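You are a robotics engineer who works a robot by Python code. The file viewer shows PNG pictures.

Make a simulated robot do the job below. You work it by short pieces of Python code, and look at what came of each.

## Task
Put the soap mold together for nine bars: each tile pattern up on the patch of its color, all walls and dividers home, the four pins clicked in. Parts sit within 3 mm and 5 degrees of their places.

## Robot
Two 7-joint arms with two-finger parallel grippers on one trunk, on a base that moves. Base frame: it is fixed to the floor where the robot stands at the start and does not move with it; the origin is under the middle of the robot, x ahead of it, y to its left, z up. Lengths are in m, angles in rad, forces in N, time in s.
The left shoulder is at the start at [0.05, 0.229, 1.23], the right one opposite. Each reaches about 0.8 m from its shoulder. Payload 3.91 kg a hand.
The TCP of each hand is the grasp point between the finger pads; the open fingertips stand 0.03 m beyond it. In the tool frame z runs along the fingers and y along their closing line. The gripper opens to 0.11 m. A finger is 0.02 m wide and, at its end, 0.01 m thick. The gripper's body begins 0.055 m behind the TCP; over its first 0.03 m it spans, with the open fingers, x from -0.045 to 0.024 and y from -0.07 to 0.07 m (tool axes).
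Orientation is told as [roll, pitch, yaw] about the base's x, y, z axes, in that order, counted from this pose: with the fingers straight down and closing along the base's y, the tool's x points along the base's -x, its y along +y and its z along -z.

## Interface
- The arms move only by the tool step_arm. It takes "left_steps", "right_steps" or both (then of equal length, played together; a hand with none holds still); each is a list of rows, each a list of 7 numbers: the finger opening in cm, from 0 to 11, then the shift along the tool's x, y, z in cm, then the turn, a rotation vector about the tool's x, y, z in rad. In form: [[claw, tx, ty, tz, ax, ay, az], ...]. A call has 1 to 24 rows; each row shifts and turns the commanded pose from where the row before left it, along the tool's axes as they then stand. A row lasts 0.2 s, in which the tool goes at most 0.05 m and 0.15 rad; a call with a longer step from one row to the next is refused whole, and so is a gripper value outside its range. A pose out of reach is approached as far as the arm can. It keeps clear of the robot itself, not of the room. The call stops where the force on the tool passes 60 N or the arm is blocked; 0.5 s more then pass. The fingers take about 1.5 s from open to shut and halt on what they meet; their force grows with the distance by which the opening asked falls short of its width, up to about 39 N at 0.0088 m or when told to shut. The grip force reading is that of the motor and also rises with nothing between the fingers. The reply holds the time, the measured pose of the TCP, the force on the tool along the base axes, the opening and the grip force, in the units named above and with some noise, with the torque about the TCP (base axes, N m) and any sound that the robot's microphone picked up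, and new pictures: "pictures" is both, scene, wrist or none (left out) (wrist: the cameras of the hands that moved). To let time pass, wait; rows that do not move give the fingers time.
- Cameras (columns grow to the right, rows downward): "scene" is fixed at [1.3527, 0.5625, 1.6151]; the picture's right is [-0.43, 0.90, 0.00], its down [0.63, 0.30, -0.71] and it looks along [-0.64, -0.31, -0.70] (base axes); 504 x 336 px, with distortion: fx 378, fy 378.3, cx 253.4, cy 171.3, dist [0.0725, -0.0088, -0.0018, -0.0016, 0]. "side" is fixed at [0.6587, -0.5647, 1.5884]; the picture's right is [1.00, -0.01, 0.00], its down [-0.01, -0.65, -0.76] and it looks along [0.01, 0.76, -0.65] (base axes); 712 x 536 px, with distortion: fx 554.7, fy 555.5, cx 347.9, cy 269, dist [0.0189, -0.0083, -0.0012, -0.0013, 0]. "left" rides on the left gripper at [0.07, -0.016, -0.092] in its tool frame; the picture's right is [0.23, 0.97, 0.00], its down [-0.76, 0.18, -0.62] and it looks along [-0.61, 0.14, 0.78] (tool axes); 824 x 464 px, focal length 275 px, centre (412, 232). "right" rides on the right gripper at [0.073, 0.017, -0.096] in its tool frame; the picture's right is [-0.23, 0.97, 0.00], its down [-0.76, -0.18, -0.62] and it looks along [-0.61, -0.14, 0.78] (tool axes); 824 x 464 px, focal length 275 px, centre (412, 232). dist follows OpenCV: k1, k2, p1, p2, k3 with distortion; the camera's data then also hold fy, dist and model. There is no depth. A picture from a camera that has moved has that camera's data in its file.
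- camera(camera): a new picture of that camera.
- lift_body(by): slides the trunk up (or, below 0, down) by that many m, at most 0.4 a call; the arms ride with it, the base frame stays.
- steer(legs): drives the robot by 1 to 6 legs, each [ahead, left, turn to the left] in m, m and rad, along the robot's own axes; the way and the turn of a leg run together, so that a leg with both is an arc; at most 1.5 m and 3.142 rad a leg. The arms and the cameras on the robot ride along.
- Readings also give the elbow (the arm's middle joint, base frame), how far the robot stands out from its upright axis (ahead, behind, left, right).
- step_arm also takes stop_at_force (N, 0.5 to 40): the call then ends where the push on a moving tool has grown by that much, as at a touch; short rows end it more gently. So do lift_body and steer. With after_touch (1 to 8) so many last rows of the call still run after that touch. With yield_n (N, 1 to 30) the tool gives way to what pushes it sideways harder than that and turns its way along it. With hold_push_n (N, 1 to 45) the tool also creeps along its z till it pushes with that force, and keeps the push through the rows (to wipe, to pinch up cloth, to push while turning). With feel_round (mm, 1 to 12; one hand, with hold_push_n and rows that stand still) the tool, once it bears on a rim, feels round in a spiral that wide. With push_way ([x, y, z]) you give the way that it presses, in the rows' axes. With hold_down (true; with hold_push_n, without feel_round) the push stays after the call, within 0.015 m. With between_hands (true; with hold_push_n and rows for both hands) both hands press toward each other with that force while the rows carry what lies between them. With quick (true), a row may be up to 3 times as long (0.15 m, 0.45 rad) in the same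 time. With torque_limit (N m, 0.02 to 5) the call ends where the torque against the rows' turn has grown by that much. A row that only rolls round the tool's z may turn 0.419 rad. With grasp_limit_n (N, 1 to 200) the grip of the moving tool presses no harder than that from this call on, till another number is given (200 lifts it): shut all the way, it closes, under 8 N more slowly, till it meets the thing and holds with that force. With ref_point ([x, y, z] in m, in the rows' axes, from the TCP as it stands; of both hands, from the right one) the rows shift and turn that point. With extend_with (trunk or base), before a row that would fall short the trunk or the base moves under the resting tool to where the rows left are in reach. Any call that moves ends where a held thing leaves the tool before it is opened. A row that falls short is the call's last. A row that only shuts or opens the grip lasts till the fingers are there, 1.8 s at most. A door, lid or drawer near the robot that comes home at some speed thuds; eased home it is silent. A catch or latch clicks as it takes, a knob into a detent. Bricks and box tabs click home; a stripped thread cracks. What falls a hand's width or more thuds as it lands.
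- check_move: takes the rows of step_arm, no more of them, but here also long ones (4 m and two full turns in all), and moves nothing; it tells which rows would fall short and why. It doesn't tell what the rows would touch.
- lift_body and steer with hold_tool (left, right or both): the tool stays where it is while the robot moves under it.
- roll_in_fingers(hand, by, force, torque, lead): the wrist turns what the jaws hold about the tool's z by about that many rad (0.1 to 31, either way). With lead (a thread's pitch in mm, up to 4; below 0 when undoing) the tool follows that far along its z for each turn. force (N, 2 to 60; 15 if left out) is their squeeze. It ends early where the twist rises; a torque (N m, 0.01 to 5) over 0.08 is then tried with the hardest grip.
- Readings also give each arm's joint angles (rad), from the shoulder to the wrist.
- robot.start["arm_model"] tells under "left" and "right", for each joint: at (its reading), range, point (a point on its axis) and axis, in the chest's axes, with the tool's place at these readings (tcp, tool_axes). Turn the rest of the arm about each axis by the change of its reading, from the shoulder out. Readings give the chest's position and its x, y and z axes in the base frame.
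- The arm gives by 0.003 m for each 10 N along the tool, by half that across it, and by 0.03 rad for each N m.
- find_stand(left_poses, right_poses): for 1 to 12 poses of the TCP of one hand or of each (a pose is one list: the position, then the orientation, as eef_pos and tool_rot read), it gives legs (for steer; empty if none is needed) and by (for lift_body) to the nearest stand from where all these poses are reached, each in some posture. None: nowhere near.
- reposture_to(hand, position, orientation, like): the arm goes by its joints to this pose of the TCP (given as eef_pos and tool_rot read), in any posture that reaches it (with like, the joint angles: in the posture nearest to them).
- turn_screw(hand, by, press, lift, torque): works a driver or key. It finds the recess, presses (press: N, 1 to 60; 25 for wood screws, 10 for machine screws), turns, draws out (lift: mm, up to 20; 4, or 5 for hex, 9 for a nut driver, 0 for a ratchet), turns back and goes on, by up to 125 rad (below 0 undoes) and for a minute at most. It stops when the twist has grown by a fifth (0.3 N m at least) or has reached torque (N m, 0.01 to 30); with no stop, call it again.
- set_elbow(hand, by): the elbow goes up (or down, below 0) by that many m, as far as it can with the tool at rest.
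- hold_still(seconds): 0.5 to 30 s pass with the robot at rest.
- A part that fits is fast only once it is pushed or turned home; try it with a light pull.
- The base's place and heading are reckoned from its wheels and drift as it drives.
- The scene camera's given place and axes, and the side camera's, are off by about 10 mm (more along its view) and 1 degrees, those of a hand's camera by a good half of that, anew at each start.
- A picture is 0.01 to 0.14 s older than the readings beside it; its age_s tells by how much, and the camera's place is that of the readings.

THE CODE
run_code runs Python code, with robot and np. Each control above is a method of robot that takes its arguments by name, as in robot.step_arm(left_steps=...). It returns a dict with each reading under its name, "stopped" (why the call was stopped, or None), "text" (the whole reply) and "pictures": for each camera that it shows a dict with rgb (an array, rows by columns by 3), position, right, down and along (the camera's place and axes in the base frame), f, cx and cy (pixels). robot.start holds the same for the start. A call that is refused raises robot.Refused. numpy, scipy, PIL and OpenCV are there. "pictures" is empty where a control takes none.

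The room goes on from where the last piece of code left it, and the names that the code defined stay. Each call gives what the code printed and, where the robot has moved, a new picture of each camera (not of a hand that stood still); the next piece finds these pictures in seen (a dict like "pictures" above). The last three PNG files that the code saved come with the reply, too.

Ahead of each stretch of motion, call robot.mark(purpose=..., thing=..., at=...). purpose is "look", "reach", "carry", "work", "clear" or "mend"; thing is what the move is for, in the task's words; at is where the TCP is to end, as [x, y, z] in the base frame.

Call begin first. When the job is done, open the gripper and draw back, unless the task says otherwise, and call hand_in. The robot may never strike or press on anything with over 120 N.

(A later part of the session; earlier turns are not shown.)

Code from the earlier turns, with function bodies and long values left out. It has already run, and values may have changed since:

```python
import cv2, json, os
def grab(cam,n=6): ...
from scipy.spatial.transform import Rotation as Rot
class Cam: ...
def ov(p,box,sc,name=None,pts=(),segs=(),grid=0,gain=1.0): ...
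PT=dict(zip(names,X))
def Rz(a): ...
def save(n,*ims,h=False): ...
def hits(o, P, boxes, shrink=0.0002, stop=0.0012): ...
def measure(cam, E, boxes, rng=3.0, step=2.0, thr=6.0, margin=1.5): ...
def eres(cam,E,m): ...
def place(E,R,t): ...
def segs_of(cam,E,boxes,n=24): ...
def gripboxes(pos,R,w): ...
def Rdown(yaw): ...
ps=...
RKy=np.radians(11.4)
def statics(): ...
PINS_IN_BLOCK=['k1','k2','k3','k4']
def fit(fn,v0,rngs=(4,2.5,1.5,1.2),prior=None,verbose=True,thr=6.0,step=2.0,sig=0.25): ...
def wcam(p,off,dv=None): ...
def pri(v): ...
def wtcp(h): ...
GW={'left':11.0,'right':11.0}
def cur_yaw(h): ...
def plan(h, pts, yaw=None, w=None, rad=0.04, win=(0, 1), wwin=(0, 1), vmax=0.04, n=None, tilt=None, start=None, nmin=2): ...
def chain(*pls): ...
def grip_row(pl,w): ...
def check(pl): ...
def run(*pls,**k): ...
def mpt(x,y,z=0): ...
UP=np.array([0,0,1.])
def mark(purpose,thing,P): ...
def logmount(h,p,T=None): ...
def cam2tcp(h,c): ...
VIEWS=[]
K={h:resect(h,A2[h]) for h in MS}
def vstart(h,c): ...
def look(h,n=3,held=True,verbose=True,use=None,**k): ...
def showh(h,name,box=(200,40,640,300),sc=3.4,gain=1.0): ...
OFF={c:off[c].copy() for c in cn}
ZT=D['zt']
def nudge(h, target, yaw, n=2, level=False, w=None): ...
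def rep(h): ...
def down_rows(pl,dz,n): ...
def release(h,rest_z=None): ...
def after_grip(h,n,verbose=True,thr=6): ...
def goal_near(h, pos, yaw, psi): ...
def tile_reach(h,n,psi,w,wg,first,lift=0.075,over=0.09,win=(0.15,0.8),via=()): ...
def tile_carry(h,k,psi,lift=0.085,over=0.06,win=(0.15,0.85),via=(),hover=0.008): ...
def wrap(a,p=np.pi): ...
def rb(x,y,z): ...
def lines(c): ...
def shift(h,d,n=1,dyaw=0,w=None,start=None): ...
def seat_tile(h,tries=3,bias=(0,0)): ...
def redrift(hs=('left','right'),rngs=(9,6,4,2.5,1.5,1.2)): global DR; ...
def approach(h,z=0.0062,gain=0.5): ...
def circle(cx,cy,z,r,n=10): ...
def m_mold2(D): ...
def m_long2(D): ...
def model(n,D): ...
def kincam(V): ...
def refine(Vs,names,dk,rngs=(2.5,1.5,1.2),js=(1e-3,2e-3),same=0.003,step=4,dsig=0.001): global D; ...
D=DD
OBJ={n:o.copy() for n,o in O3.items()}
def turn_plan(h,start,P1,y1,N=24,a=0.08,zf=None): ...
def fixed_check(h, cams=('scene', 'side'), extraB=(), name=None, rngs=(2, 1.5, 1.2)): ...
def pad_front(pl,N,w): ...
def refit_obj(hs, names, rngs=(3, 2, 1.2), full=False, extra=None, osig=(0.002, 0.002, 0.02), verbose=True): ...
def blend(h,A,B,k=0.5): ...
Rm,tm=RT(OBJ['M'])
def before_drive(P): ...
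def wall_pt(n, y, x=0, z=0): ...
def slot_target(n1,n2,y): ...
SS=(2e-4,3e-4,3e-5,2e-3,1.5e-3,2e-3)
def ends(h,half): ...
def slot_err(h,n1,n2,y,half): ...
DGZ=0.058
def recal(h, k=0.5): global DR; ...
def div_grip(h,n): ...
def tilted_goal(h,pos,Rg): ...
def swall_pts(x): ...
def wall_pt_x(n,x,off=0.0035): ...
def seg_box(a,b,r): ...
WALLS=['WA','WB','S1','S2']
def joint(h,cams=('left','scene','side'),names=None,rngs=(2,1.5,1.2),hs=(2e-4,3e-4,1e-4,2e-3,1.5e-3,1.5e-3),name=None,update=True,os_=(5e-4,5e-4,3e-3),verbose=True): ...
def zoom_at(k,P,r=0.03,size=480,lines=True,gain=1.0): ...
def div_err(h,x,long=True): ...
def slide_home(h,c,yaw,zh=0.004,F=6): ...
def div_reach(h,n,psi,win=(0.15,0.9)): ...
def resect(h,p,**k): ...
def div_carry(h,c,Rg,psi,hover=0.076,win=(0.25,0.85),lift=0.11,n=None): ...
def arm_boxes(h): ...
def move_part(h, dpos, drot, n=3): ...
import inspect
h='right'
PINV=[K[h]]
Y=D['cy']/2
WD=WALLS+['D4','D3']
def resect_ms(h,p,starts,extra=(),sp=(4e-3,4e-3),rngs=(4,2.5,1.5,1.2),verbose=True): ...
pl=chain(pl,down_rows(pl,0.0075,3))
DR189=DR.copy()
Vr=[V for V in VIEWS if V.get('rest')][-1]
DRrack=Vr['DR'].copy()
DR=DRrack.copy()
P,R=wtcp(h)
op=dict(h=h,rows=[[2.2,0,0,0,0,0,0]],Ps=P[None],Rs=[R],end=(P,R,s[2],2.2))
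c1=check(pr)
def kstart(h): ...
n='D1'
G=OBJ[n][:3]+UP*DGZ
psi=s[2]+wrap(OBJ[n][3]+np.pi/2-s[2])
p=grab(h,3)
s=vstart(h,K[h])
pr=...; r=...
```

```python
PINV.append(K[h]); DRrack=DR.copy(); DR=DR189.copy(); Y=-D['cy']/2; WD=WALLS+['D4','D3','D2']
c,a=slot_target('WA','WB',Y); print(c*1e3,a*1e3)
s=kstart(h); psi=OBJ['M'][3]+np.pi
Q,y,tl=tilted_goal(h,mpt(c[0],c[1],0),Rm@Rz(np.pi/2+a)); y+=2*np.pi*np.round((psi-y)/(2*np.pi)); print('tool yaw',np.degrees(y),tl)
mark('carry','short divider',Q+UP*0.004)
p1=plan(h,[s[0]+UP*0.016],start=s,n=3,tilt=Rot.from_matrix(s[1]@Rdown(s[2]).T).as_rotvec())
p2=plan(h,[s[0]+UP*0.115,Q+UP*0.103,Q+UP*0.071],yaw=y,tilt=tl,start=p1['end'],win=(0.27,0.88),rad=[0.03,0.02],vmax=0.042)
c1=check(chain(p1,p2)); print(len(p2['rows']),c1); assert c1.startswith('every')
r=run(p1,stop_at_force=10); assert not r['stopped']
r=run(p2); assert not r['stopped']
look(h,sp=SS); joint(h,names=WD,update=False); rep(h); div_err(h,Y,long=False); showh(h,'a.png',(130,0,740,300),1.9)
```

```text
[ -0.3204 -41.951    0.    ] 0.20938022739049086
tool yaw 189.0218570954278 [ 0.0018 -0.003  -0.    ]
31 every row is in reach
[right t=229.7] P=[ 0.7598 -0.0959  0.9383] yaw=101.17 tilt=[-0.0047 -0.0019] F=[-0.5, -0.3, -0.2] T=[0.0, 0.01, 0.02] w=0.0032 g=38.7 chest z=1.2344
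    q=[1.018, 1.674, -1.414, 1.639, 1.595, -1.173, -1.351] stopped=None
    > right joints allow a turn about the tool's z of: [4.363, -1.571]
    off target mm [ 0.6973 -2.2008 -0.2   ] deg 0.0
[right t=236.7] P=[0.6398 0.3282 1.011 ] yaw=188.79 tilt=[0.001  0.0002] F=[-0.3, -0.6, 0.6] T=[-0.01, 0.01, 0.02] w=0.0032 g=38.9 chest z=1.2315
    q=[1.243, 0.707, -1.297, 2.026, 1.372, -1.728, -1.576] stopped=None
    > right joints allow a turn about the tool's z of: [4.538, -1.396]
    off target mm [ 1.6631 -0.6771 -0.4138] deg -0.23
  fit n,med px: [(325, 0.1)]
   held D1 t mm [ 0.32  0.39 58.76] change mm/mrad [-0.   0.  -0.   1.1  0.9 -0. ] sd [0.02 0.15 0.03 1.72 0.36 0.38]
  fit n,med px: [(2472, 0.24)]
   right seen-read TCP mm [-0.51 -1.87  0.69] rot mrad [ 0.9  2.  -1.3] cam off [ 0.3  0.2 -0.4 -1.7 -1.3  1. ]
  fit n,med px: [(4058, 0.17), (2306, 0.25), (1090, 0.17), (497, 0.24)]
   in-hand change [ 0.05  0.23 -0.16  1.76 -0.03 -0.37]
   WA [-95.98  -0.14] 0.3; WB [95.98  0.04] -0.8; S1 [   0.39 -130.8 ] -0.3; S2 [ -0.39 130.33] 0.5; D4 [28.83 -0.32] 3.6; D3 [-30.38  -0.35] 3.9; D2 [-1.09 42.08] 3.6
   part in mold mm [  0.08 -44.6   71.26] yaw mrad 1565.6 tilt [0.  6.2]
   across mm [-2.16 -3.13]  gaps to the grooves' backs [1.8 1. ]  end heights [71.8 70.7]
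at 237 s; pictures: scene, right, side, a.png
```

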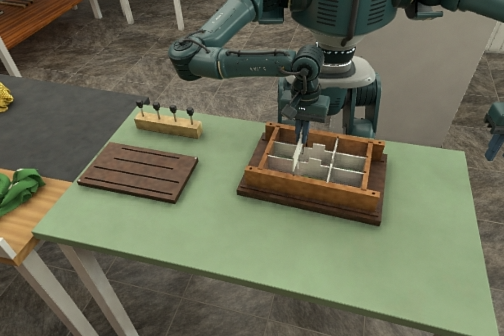

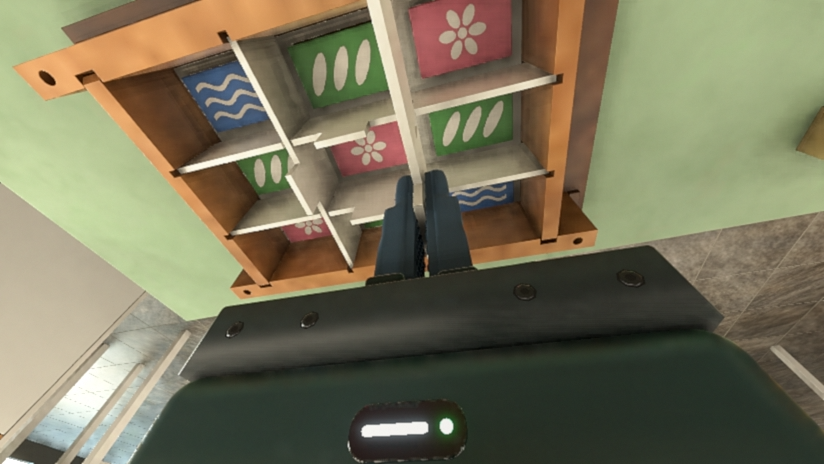

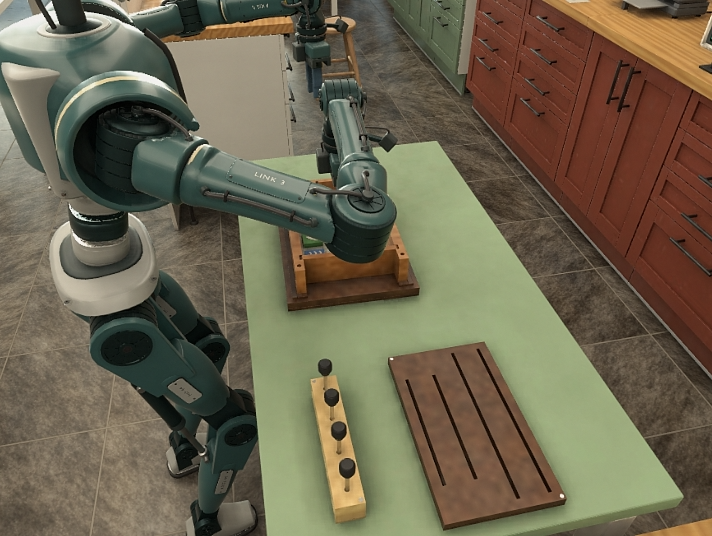

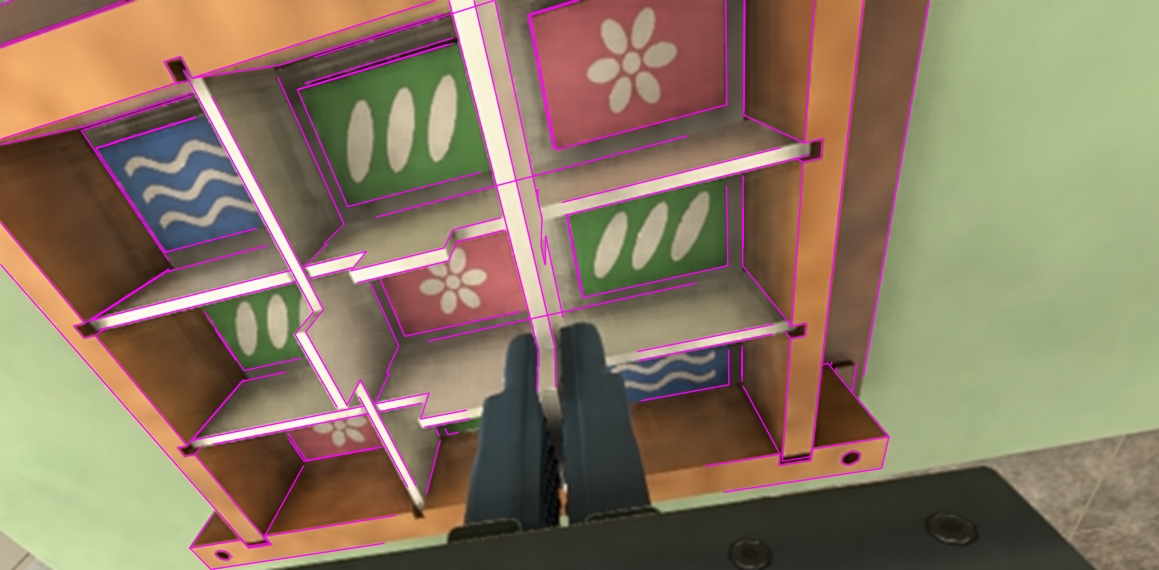

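```python
joint(h,names=WD); recal(h,0.8); rep(h); c,a=slot_target('WA','WB',Y); print(c*1e3,a*1e3)
r=run(nudge(h,[-0.0006,c[1]-0.0001,0.0622],np.pi/2+a,n=4,level=0.7),stop_at_force=3)
look(h,sp=(1e-5,1e-4),verbose=False); joint(h,names=WD); rep(h); div_err(h,Y,long=False)
```

```text
fit n,med px: [(4060, 0.17), (2302, 0.24), (1091, 0.17), (497, 0.24)]
   in-hand change [ 0.05  0.24 -0.14  1.82 -0.05 -0.37]
   WA [-95.98  -0.15] 0.3; WB [95.98  0.03] -0.7; S1 [   0.4  -130.79] -0.2; S2 [ -0.4  130.31] 0.6; D4 [28.83 -0.31] 3.7; D3 [-30.37  -0.36] 4.0; D2 [-1.09 42.08] 3.7
   part in mold mm [  0.03 -44.66  71.05] yaw mrad 1566.0 tilt [0.2 7.7]
[ -0.0108 -42.0914   0.    ] 1.0038090598811449
[right t=238.0] P=[0.639  0.33   1.0037] yaw=189.42 tilt=[ 0.0049 -0.0053] F=[-0.4, 0.1, -0.6] T=[0.0, -0.01, 0.02] w=0.0032 g=39.2 chest z=1.2315
    q=[1.229, 0.7, -1.309, 2.023, 1.344, -1.712, -1.581] stopped=None
    > right joints allow a turn about the tool's z of: [4.538, -1.396]
    off target mm [0.8384 1.4667 0.9423] deg 0.07
  fit n,med px: [(4135, 0.16), (2250, 0.23), (1084, 0.18), (463, 0.22)]
   in-hand change [-0.02 -0.07 -0.03 -0.96  0.1   0.06]
   WA [-95.97  -0.26] 0.6; WB [95.93 -0.27] -0.4; S1 [   0.64 -130.9 ] -0.1; S2 [ -0.47 130.17] 0.4; D4 [28.85 -0.4 ] 4.1; D3 [-30.33  -0.35] 4.5; D2 [-1.15 41.88] 4.1
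   part in mold mm [  0.62 -41.57  62.41] yaw mrad 1575.2 tilt [ 2.8 -1.1]
   across mm [0.33 1.13]  gaps to the grooves' backs [1.82 0.55]  end heights [62.3 62.5]
at 238 s; pictures: scene, right, side
```

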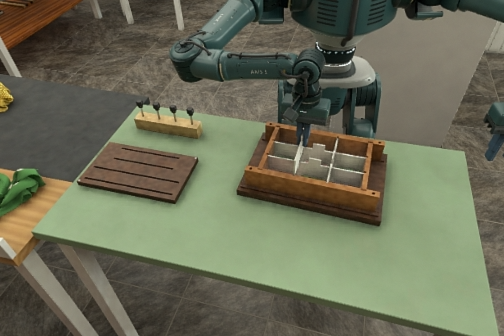

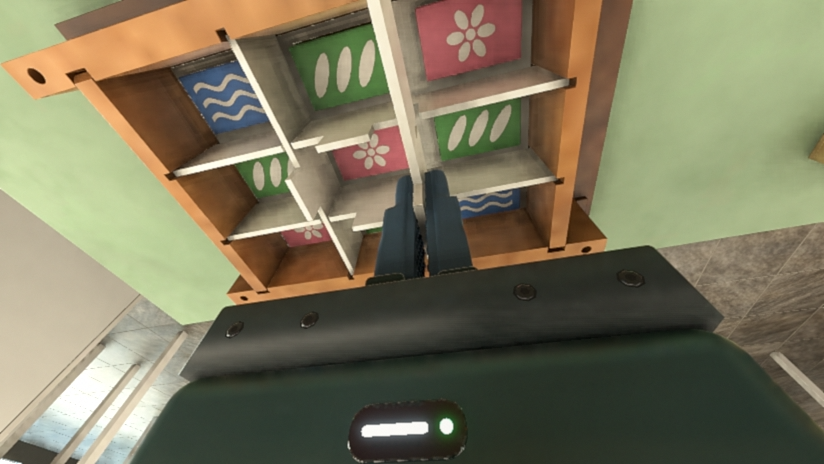

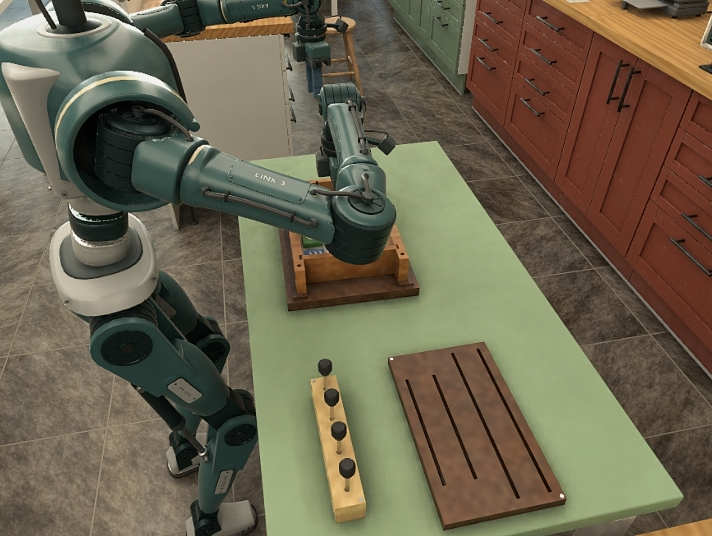

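```python
pl=shift(h,[-0.0007,-0.0006,-0.0005],n=1,dyaw=-0.003); pl=chain(pl,down_rows(pl,0.013,5))
r=run(pl,stop_at_force=2.5)
look(h,sp=(1e-5,1e-4),verbose=False); joint(h,names=WD); rep(h); div_err(h,Y,long=False)
```

```text
[right t=239.7] P=[0.6372 0.3295 0.9892] yaw=188.79 tilt=[ 0.0029 -0.0056] F=[0.1, -0.6, 0.0] T=[0.02, -0.01, 0.06] w=0.0032 g=38.4 chest z=1.2336
    q=[1.22, 0.705, -1.347, 2.019, 1.319, -1.674, -1.576] stopped=None
    > right joints allow a turn about the tool's z of: [4.712, -1.396]
    off target mm [-1.2797  1.0267 -0.3037] deg -0.33
  fit n,med px: [(3919, 0.16), (2173, 0.24), (1063, 0.17), (449, 0.23)]
   in-hand change [-0.01 -0.05  0.08 -1.14 -0.06 -0.1 ]
   WA [-96.11  -0.48] 0.8; WB [95.98 -0.14] 0.6; S1 [   0.97 -130.86] 0.7; S2 [ -0.56 130.15] 2.3; D4 [28.89 -0.41] 5.4; D3 [-30.28  -0.25] 5.8; D2 [-1.15 41.92] 5.1
   part in mold mm [ -0.14 -42.19  48.76] yaw mrad 1568.1 tilt [ 2.  -1.7]
   across mm [ 0.56 -0.26]  gaps to the grooves' backs [1.2 1.4]  end heights [48.6 48.9]
at 240 s; pictures: scene, right, side
```

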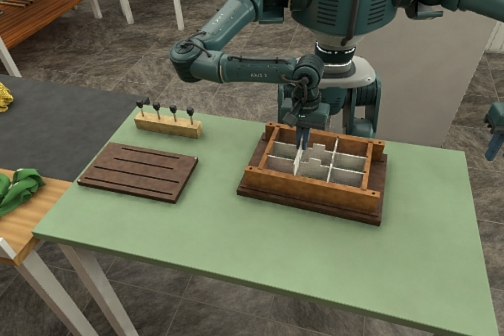

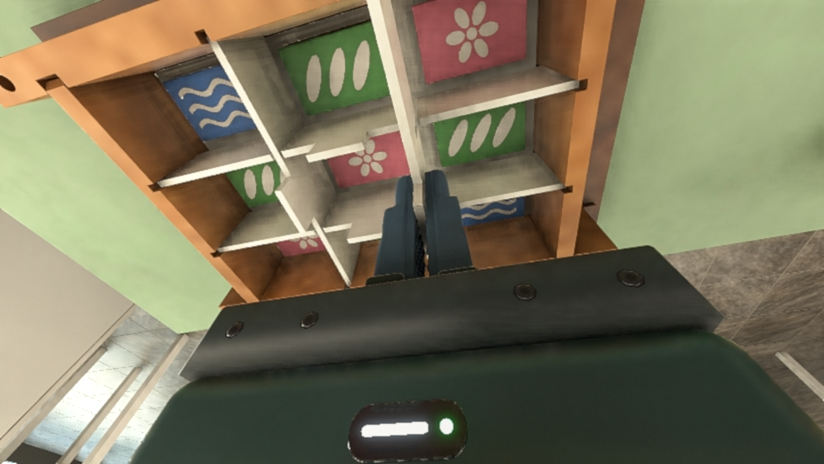

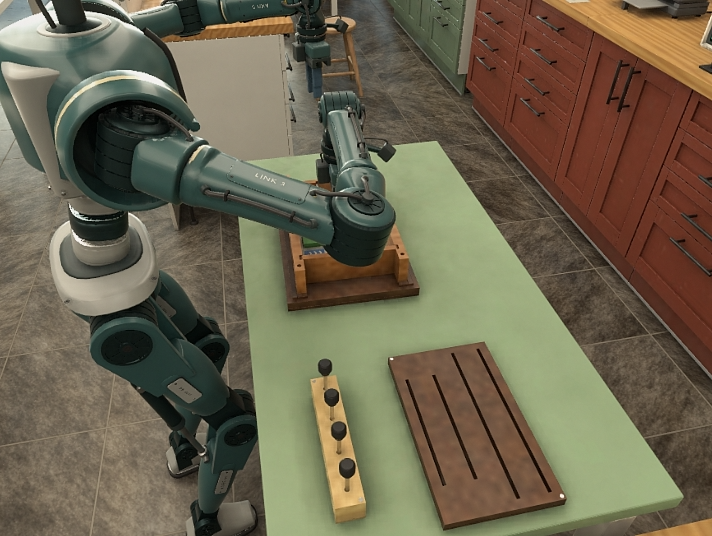

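```python
pl=shift(h,[-0.0001,0.0,-0.016],n=4,dyaw=0.002); pl=chain(pl,down_rows(pl,0.0075,3)); pl=chain(pl,down_rows(pl,0.016,3)); pl=chain(pl,down_rows(pl,0.0085,3))
r=run(pl,stop_at_force=5)
look(h,sp=(1e-5,1e-4),verbose=False); joint(h,names=WD); rep(h); div_err(h,Y,long=False)
```

```text
[right t=243.1] P=[0.6381 0.3295 0.946 ] yaw=188.85 tilt=[ 0.0047 -0.0043] F=[-0.8, 1.0, 0.5] T=[0.04, 0.1, 0.01] w=0.0032 g=39.8 chest z=1.2336
    q=[1.141, 0.702, -1.398, 1.979, 1.225, -1.595, -1.602] stopped=stopped in row 13 (right hand): the force on the tool changed by as much as was asked; the commanded pose now lies on the row's line, as far along as the tool got
    > right joints allow a turn about the tool's z of: [4.712, -1.396]
    > stopped in row 13 (right hand): the force on the tool changed by as much as was asked; the commanded pose now lies on the row's line, as far along as the tool got
    off target mm [-0.2023  0.9903  4.7356] deg -0.16
  fit n,med px: [(3948, 0.16), (1992, 0.21), (1002, 0.17), (396, 0.24)]
   in-hand change [-0.11 -0.34  0.16  0.36  0.36  1.38]
   WA [-96.28   0.19] 1.2; WB [95.97  0.13] 0.6; S1 [   0.63 -130.68] 0.0; S2 [ -0.73 130.49] 2.9; D4 [28.72 -0.18] 4.4; D3 [-30.59   0.17] 4.5; D2 [-1.23 42.45] 5.1
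   part in mold mm [  0.42 -42.17   4.38] yaw mrad 1568.4 tilt [ 0.8 -0.4]
   across mm [-0.11 -0.48]  gaps to the grooves' backs [1.9  0.83]  end heights [4.3 4.4]
at 243 s; pictures: scene, right, side
```

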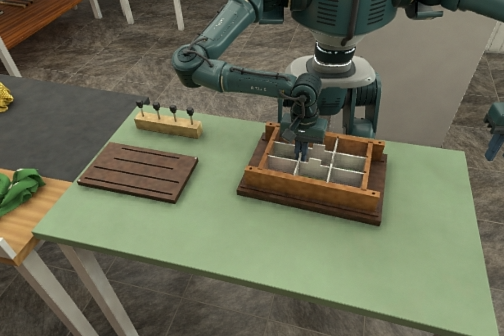

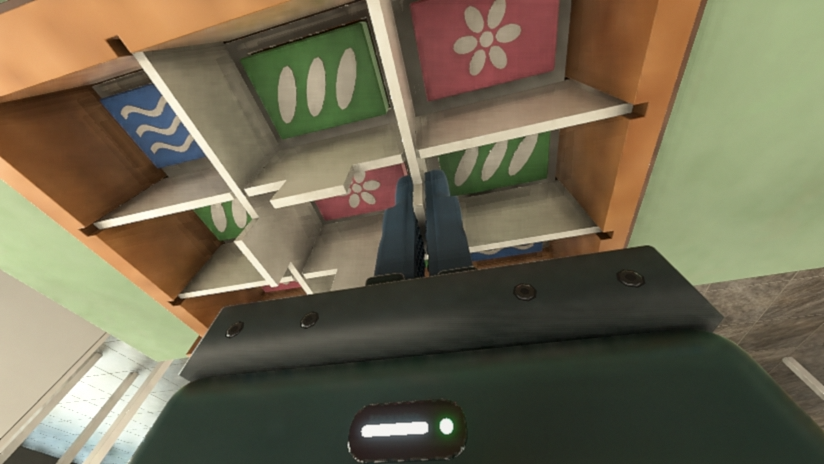

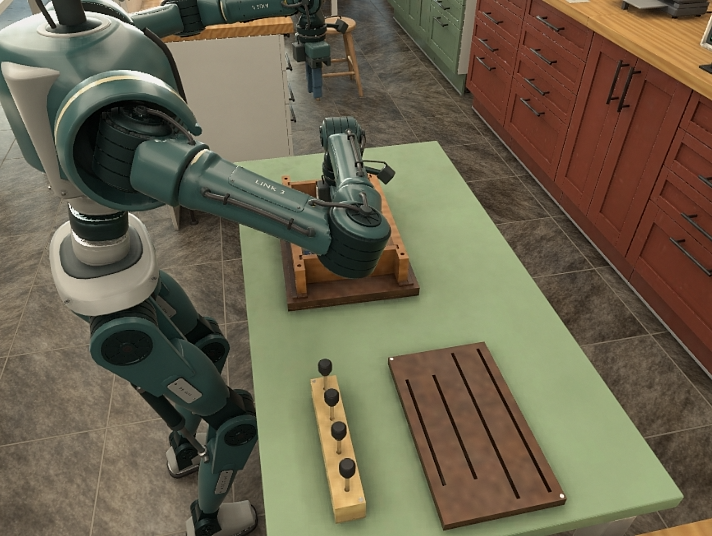

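```python
recal(h,0.6); DR189=DR.copy()
print(PT if len(PT)<30 else {k:PT[k] for k in PT if k[0]=='k'}); print(PINS_IN_BLOCK); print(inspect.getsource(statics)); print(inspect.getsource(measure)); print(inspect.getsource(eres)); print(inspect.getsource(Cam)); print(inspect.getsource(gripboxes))
ps=grab('side',8); cs=wcam(ps,OFF['side'])
save('a.png',ov(ps,(300,345,380,530),5.5),ov(PINV[2].p,(560,20,780,270),4),h=True)
save('b.png',ov(PINV[4].p,(650,40,824,330),3.5),ov(PINV[0].p,(630,0,824,290),3.5),h=True)
```

```text
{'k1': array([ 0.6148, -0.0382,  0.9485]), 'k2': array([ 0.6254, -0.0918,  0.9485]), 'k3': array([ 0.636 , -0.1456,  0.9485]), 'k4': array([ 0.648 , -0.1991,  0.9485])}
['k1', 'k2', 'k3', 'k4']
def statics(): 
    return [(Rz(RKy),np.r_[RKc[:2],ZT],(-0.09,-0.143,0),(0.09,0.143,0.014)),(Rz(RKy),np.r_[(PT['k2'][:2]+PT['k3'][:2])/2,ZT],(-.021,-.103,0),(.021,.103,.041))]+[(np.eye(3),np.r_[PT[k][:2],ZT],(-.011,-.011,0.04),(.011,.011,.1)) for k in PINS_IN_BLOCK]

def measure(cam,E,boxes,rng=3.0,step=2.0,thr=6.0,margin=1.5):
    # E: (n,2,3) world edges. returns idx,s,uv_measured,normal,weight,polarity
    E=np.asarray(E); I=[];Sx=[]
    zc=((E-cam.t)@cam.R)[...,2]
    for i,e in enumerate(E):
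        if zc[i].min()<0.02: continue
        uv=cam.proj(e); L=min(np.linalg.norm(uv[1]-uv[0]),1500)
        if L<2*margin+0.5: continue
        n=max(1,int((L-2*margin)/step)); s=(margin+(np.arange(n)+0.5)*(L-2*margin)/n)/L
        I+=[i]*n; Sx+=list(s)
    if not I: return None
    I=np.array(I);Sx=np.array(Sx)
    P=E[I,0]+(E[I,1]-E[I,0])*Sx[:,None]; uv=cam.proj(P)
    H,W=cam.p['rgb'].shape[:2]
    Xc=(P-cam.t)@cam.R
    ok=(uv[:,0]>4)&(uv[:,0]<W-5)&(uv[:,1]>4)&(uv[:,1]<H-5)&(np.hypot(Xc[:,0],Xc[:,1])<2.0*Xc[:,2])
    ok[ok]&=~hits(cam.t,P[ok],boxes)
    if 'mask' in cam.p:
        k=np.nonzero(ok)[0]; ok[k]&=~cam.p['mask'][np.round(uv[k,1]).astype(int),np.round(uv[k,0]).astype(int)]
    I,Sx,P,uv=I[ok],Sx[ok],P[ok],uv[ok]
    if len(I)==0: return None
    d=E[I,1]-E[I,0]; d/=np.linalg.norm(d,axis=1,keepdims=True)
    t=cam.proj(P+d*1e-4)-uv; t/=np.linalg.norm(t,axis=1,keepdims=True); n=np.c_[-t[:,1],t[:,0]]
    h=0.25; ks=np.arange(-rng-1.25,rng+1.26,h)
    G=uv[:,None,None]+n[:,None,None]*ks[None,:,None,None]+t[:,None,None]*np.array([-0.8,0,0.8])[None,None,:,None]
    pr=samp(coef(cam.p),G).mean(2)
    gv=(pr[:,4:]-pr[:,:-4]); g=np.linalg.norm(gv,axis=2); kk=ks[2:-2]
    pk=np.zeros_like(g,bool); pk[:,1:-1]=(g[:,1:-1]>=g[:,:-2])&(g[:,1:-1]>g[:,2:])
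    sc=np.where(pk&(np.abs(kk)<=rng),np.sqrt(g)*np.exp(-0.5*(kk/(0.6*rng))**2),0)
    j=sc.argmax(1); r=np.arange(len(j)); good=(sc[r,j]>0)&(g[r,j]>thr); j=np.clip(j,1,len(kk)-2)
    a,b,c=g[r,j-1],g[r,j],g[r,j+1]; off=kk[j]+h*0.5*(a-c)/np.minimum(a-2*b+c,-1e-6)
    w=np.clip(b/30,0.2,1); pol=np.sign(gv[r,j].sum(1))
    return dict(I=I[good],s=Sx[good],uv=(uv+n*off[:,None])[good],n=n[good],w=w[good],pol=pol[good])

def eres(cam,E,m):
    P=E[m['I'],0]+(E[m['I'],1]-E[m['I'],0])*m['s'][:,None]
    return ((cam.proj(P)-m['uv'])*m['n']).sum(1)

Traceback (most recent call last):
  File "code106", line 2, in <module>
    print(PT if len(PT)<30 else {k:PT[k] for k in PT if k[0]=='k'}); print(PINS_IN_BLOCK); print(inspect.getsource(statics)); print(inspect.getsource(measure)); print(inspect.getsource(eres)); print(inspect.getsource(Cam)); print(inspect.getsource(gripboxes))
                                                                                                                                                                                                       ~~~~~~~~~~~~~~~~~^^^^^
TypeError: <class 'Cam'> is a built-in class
at 243 s; pictures: none, as the robot has not moved
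```

```python
print([m for m in dir(Cam) if m[0]!='_'])
ps=grab('side',8); cs=wcam(ps,OFF['side'])
save('a.png',ov(ps,(300,345,380,530),5.5),ov(PINV[2].p,(560,20,780,270),4),h=True)
save('b.png',ov(PINV[4].p,(650,40,824,330),3.5),ov(PINV[0].p,(630,0,824,290),3.5),h=True)
```

```text
['dist', 'moved', 'onz', 'proj', 'ray']
at 243 s; pictures: a.png, b.png
```

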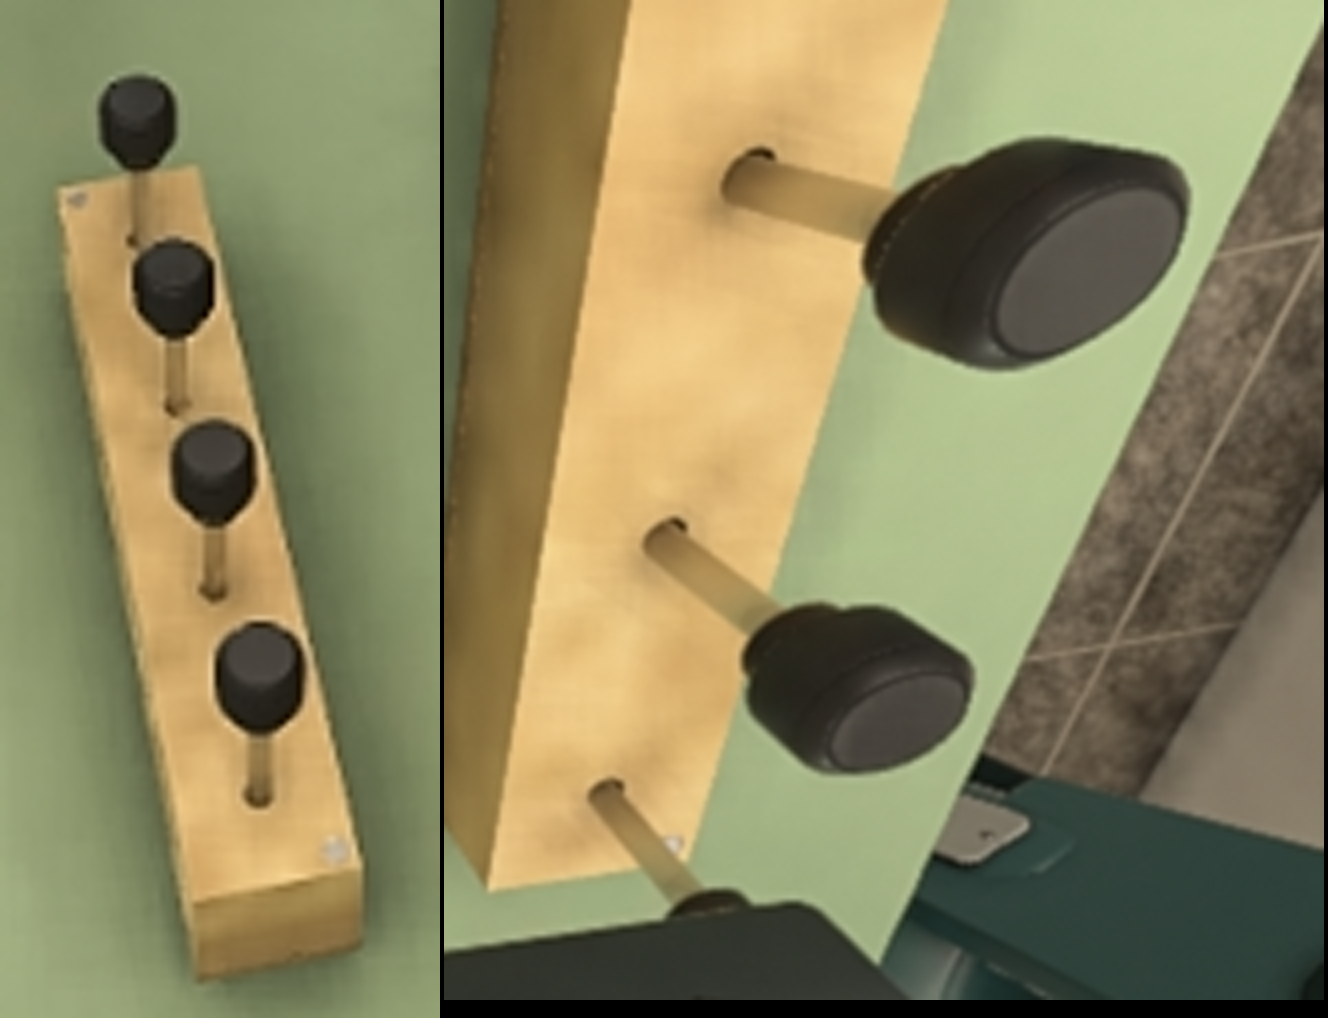

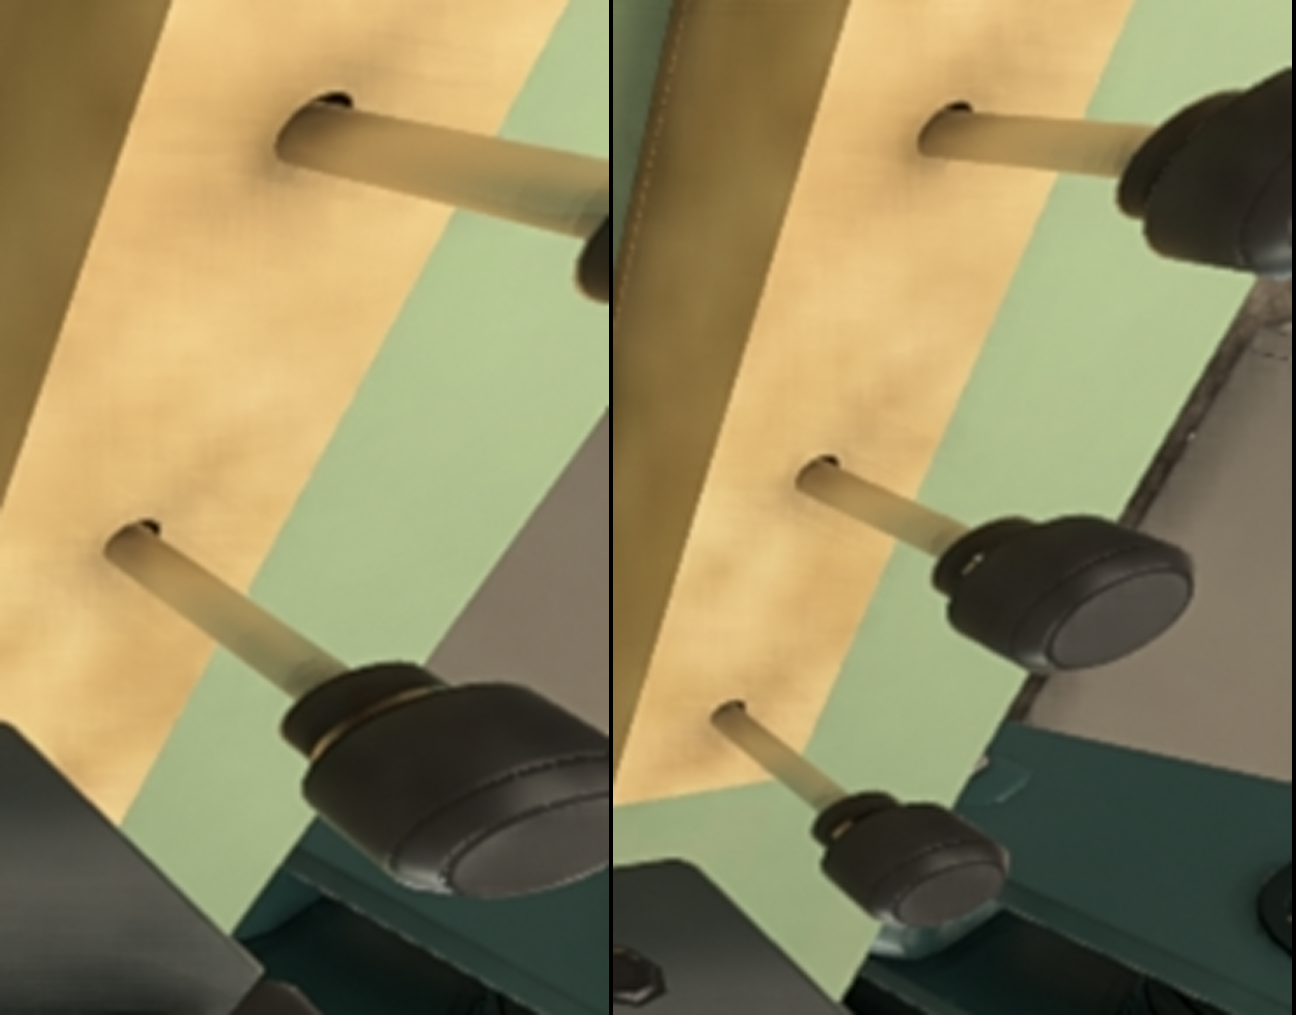

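```python
PD=dict(rs=0.003,L=0.072,rc=0.0068,hc=0.003,rk=0.010,z1=0.0065,z2=0.020,rt=0.0078,z3=0.023,tip=0.002)
def pin_inside(X,PD,m=0.00025):
    r=np.hypot(X[...,0],X[...,1]); z=X[...,2]; q=PD
    rk=np.where(z<q['z2'],q['rk'],q['rk']+(q['rt']-q['rk'])*(z-q['z2'])/(q['z3']-q['z2']))
    return ((r<q['rs']-m)&(z>-q['L']+m)&(z<q['z1']+m))|((r<q['rc']-m)&(z>m)&(z<q['z1']+m))|((r<rk-m)&(z>q['z1']+m)&(z<q['z3']-m))
def pin_edges(c,R,t,PD=PD,na=36,top=True,shaft=True,knob=True):
    q=PD; cl=(c.t-t)@R; a0=np.arctan2(cl[1],cl[0]); d=np.hypot(*cl[:2]); P=[];T=[];A=[]
    a=a0+np.arange(na)*2*np.pi/na; cs_=np.c_[np.cos(a),np.sin(a),0*a]; tn=np.c_[-np.sin(a),np.cos(a),0*a]; Z=np.array([0,0,1.])
    if knob:
        for r,z,al in((q['rc'],0,0),(q['rk'],q['z1'],0),(q['rk'],q['z2'],0),(q['rt'],q['z3'],top)):
            P+=list(cs_*r+Z*z); T+=list(tn); A+=[bool(al)]*na
    for r,zs,use in((q['rs'],np.linspace(-q['L']+q['tip']+0.001,-0.001,36),shaft),(q['rk'],np.linspace(q['z1']+0.001,q['z2']-0.001,6),knob)):
        if not use: continue
        for s in(-1,1):
            b=a0+s*np.arccos(min(r/d,1)); P+=[np.array([r*np.cos(b),r*np.sin(b),z]) for z in zs]; T+=[Z]*len(zs); A+=[False]*len(zs)
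    P=np.array(P);T=np.array(T);A=np.array(A); u=P-cl; u/=np.linalg.norm(u,axis=1,keepdims=True)
    ins=pin_inside(P[:,None]+u[:,None]*np.linspace(-0.09,0.09,361)[None,:,None],q).any(1); vis=A|~ins
    Pw=P@R.T+t; Tw=T@R.T; px=np.linalg.norm(c.proj(Pw+Tw*1e-4)-c.proj(Pw),axis=1)/1e-4; hl=np.where(vis,np.minimum(2.2/np.maximum(px,1),0.01),1e-7)
    return np.stack([Pw-Tw*hl[:,None],Pw+Tw*hl[:,None]],1)
def pinRT(x): return Rot.from_rotvec([x[3],x[4],0]).as_matrix(),np.array(x[:3])
BK=dict(x=(PT['k2'][0]+PT['k3'][0])/2,y=(PT['k2'][1]+PT['k3'][1])/2,a=RKy,w=0.019,l=0.103,h=0.041)
def block(BK):
    R=Rz(BK['a']); t=np.array([BK['x'],BK['y'],ZT]); w,l,H=BK['w'],BK['l'],BK['h']; cn=[(-w,-l),(w,-l),(w,l),(-w,l)]
    E=[((*cn[i],z),(*cn[(i+1)%4],z)) for i in range(4) for z in(0,H)]+[((*c_,0),(*c_,H)) for c_ in cn]
    return place(E,R,t),[(R,t,(-w,-l,0),(w,l,H))]
PIN={k:np.r_[PT[k][:2]+[0.0007,0.0003],ZT+0.075,0,0] for k in('k1','k2','k3','k4')}
def draw_pins(c,box,sc,pins=None,B=(),gain=1.0,blk=True):
    Eb,Bb=block(BK); E=[pin_edges(c,*(x if isinstance(x,tuple) else pinRT(x))) for x in (pins if pins is not None else PIN.values())]
    E=np.concatenate(E); L=np.linalg.norm(E[:,1]-E[:,0],axis=1); M=E.mean(1)[L>1e-6]; M=M[~hits(c.t,M,Bb+list(B))]
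    im=ov(c.p,box,sc,segs=segs_of(c,Eb,Bb,12) if blk else (),gain=gain)
    for uv in c.proj(M): cv2.circle(im,(int(((uv[0]-box[0]+0.5)*sc-0.5)*16),int(((uv[1]-box[1]+0.5)*sc-0.5)*16)),20,(255,0,0),-1,cv2.LINE_AA,4)
    return im
psc=grab('scene',8); csc=wcam(psc,OFF['scene'])
save('a.png',draw_pins(cs,(300,345,380,530),5.5),draw_pins(PINV[2],(540,20,780,270),4),h=True)
save('b.png',draw_pins(csc,(125,85,210,145),9))
```

```text
at 243 s; pictures: a.png, b.png
```

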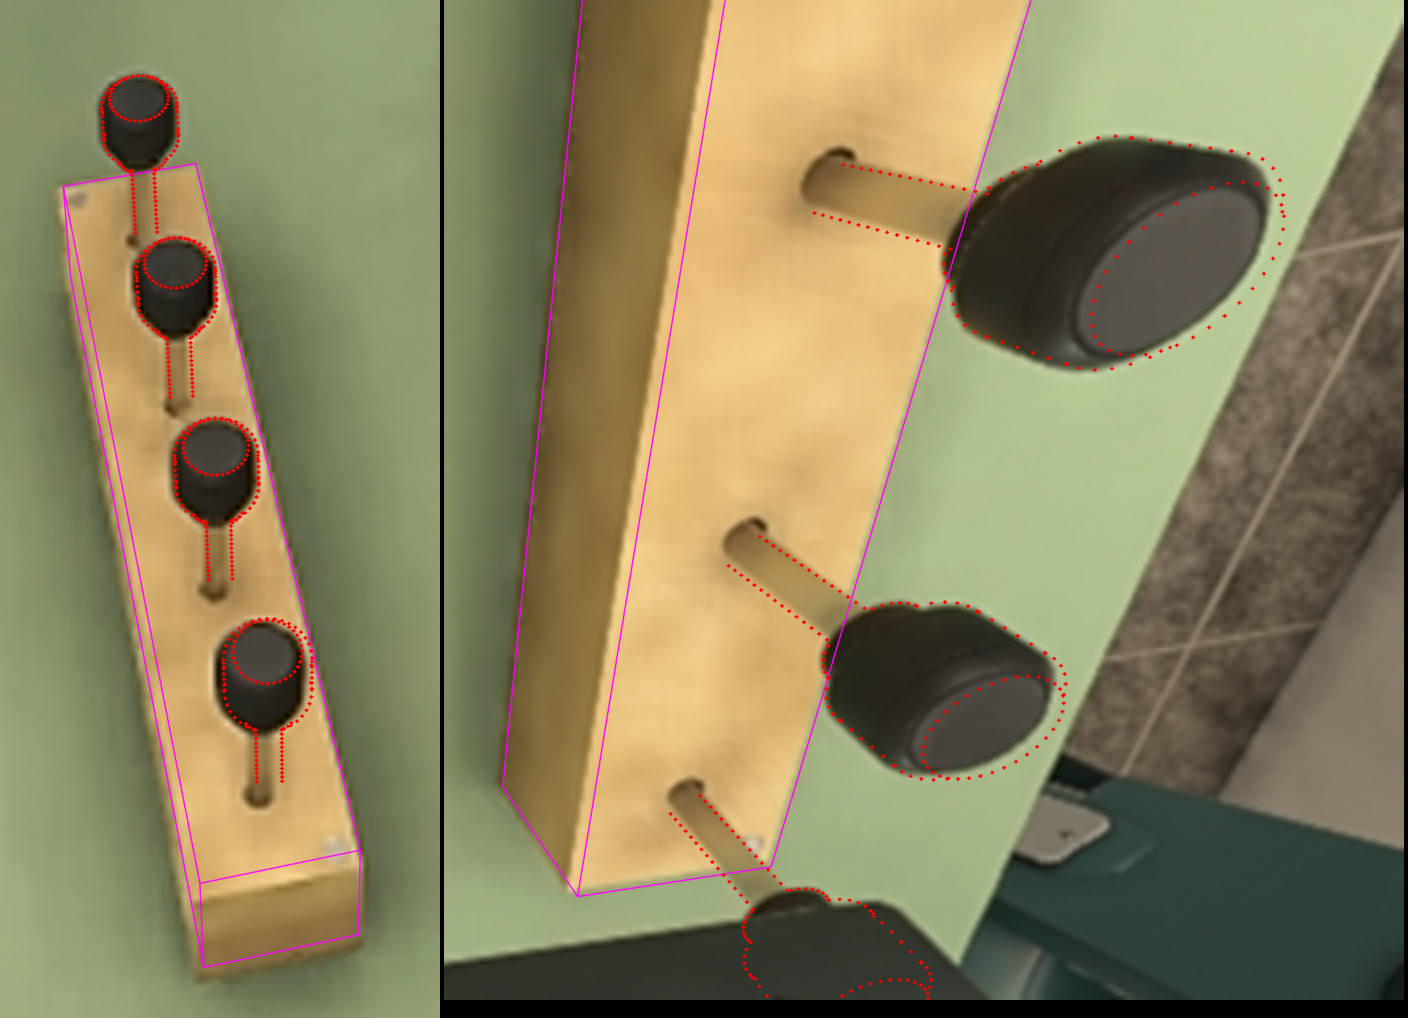

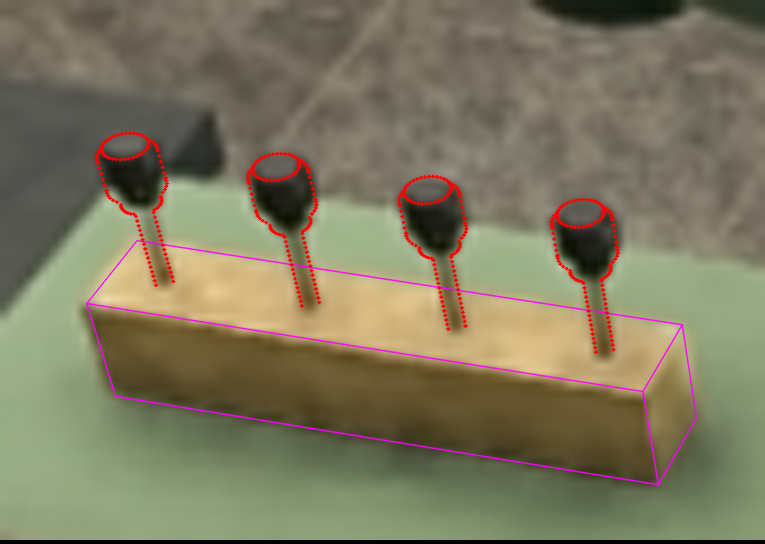

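```python
cams=[cs,csc]+PINV; ws=[None,None,0.0224,0.0034,0.0221,0.0221,0.0033]
pk=['rs','rc','rk','z1','z2','rt','z3']; bk=['x','y','a','w','l','h']; PD0=dict(PD); BK0=dict(BK); PIN0={k:v.copy() for k,v in PIN.items()}
def unp(v):
    q=dict(PD0); b=dict(BK0)
    for i,k in enumerate(pk): q[k]=PD0[k]+v[i]
    for i,k in enumerate(bk): b[k]=BK0[k]+v[7+i]
    pn={k:PIN0[k]+np.r_[v[14+4*i:16+4*i],v[13],v[16+4*i:18+4*i]] for i,k in enumerate(PIN0)}
    return q,b,pn,[c.moved(j) for c,j in zip(cams,v[30:].reshape(-1,6))]
def f(v):
    q,b,pn,C=unp(v); Eb,Bb=block(b); out=[]
    for c,w in zip(C,ws):
        E=np.concatenate([Eb]+[pin_edges(c,*pinRT(x),PD=q,na=24,top=w is not None) for x in pn.values()])
        out.append((c,E,Bb+(gripboxes(*cam2tcp(h,c),w) if w else [])))
    return out
sg=np.r_[[1.5e-3]*7,3e-3,3e-3,0.02,3e-3,3e-3,3e-3,2e-3,np.tile([2e-3,2e-3,0.02,0.02],4),np.tile(np.repeat([3e-4,3e-4],3),2),np.tile(np.repeat([1e-3,1.5e-3],3),5)]
import time; t0=time.time()
v=fit(f,np.zeros(len(sg)),rngs=(5,3,2,1.3),prior=lambda v:v/sg,step=2.5,sig=0.4); print(time.time()-t0)
PD,BK,PIN,C=unp(v); print({k:round(x*1e3,2) for k,x in PD.items()},BK); 
for k in PIN: print(k,PIN[k],(PIN[k][:3]-tm)@Rm*1e3)
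print((v[30:].reshape(-1,6)*1e3).round(1))
pin_edges.__defaults__=(PD,36,True,True,True)
save('a.png',draw_pins(C[0],(300,345,380,530),5.5),draw_pins(C[4],(540,20,780,270),4),h=True)
save('b.png',draw_pins(C[6],(650,40,824,330),3.5),draw_pins(C[2],(630,0,824,290),3.5),h=True)
```

```text
fit n,med px: [(472, 0.09), (411, 0.13), (608, 0.08), (449, 0.04), (583, 0.1), (527, 0.07), (497, 0.06)]
46.41218328475952
{'rs': np.float64(2.91), 'L': 72.0, 'rc': np.float64(6.74), 'hc': 3.0, 'rk': np.float64(10.28), 'z1': np.float64(7.98), 'z2': np.float64(18.77), 'rt': np.float64(7.59), 'z3': np.float64(22.08), 'tip': 2.0} {'x': np.float64(0.6303373218943213), 'y': np.float64(-0.12013636411266246), 'a': np.float64(0.19501432427665116), 'w': np.float64(0.020008383395223664), 'l': np.float64(0.10486224633681332), 'h': np.float64(0.039879616757400295)}
k1 [ 0.615  -0.0377  0.9362 -0.0225  0.015 ] [ -81.1433 -400.0436   54.5444]
k2 [ 0.6256 -0.0917  0.9362 -0.0157  0.0168] [ -79.1097 -455.0555   54.5444]
k3 [ 0.6361 -0.1457  0.9362 -0.0186  0.0111] [ -77.1717 -509.9886   54.5444]
k4 [ 0.647  -0.1996  0.9362 -0.0144  0.0094] [ -74.8896 -564.9837   54.5444]
[[ 0.2 -0.2  0.1  0.1  0.1  0. ]
 [-0.   0.   0.  -0.   0.  -0.1]
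 [-0.  -0.4 -0.6 -2.2 -0.1  0. ]
 [ 0.4 -0.2  0.6 -1.   0.2  0.1]
 [ 0.2  0.7 -2.  -0.9 -1.4 -1. ]
 [-0.1  0.1  0.3  0.1 -0.4 -0.6]
 [ 0.4 -0.4 -0.1  0.4 -0.6 -0.8]]
at 243 s; pictures: a.png, b.png
```

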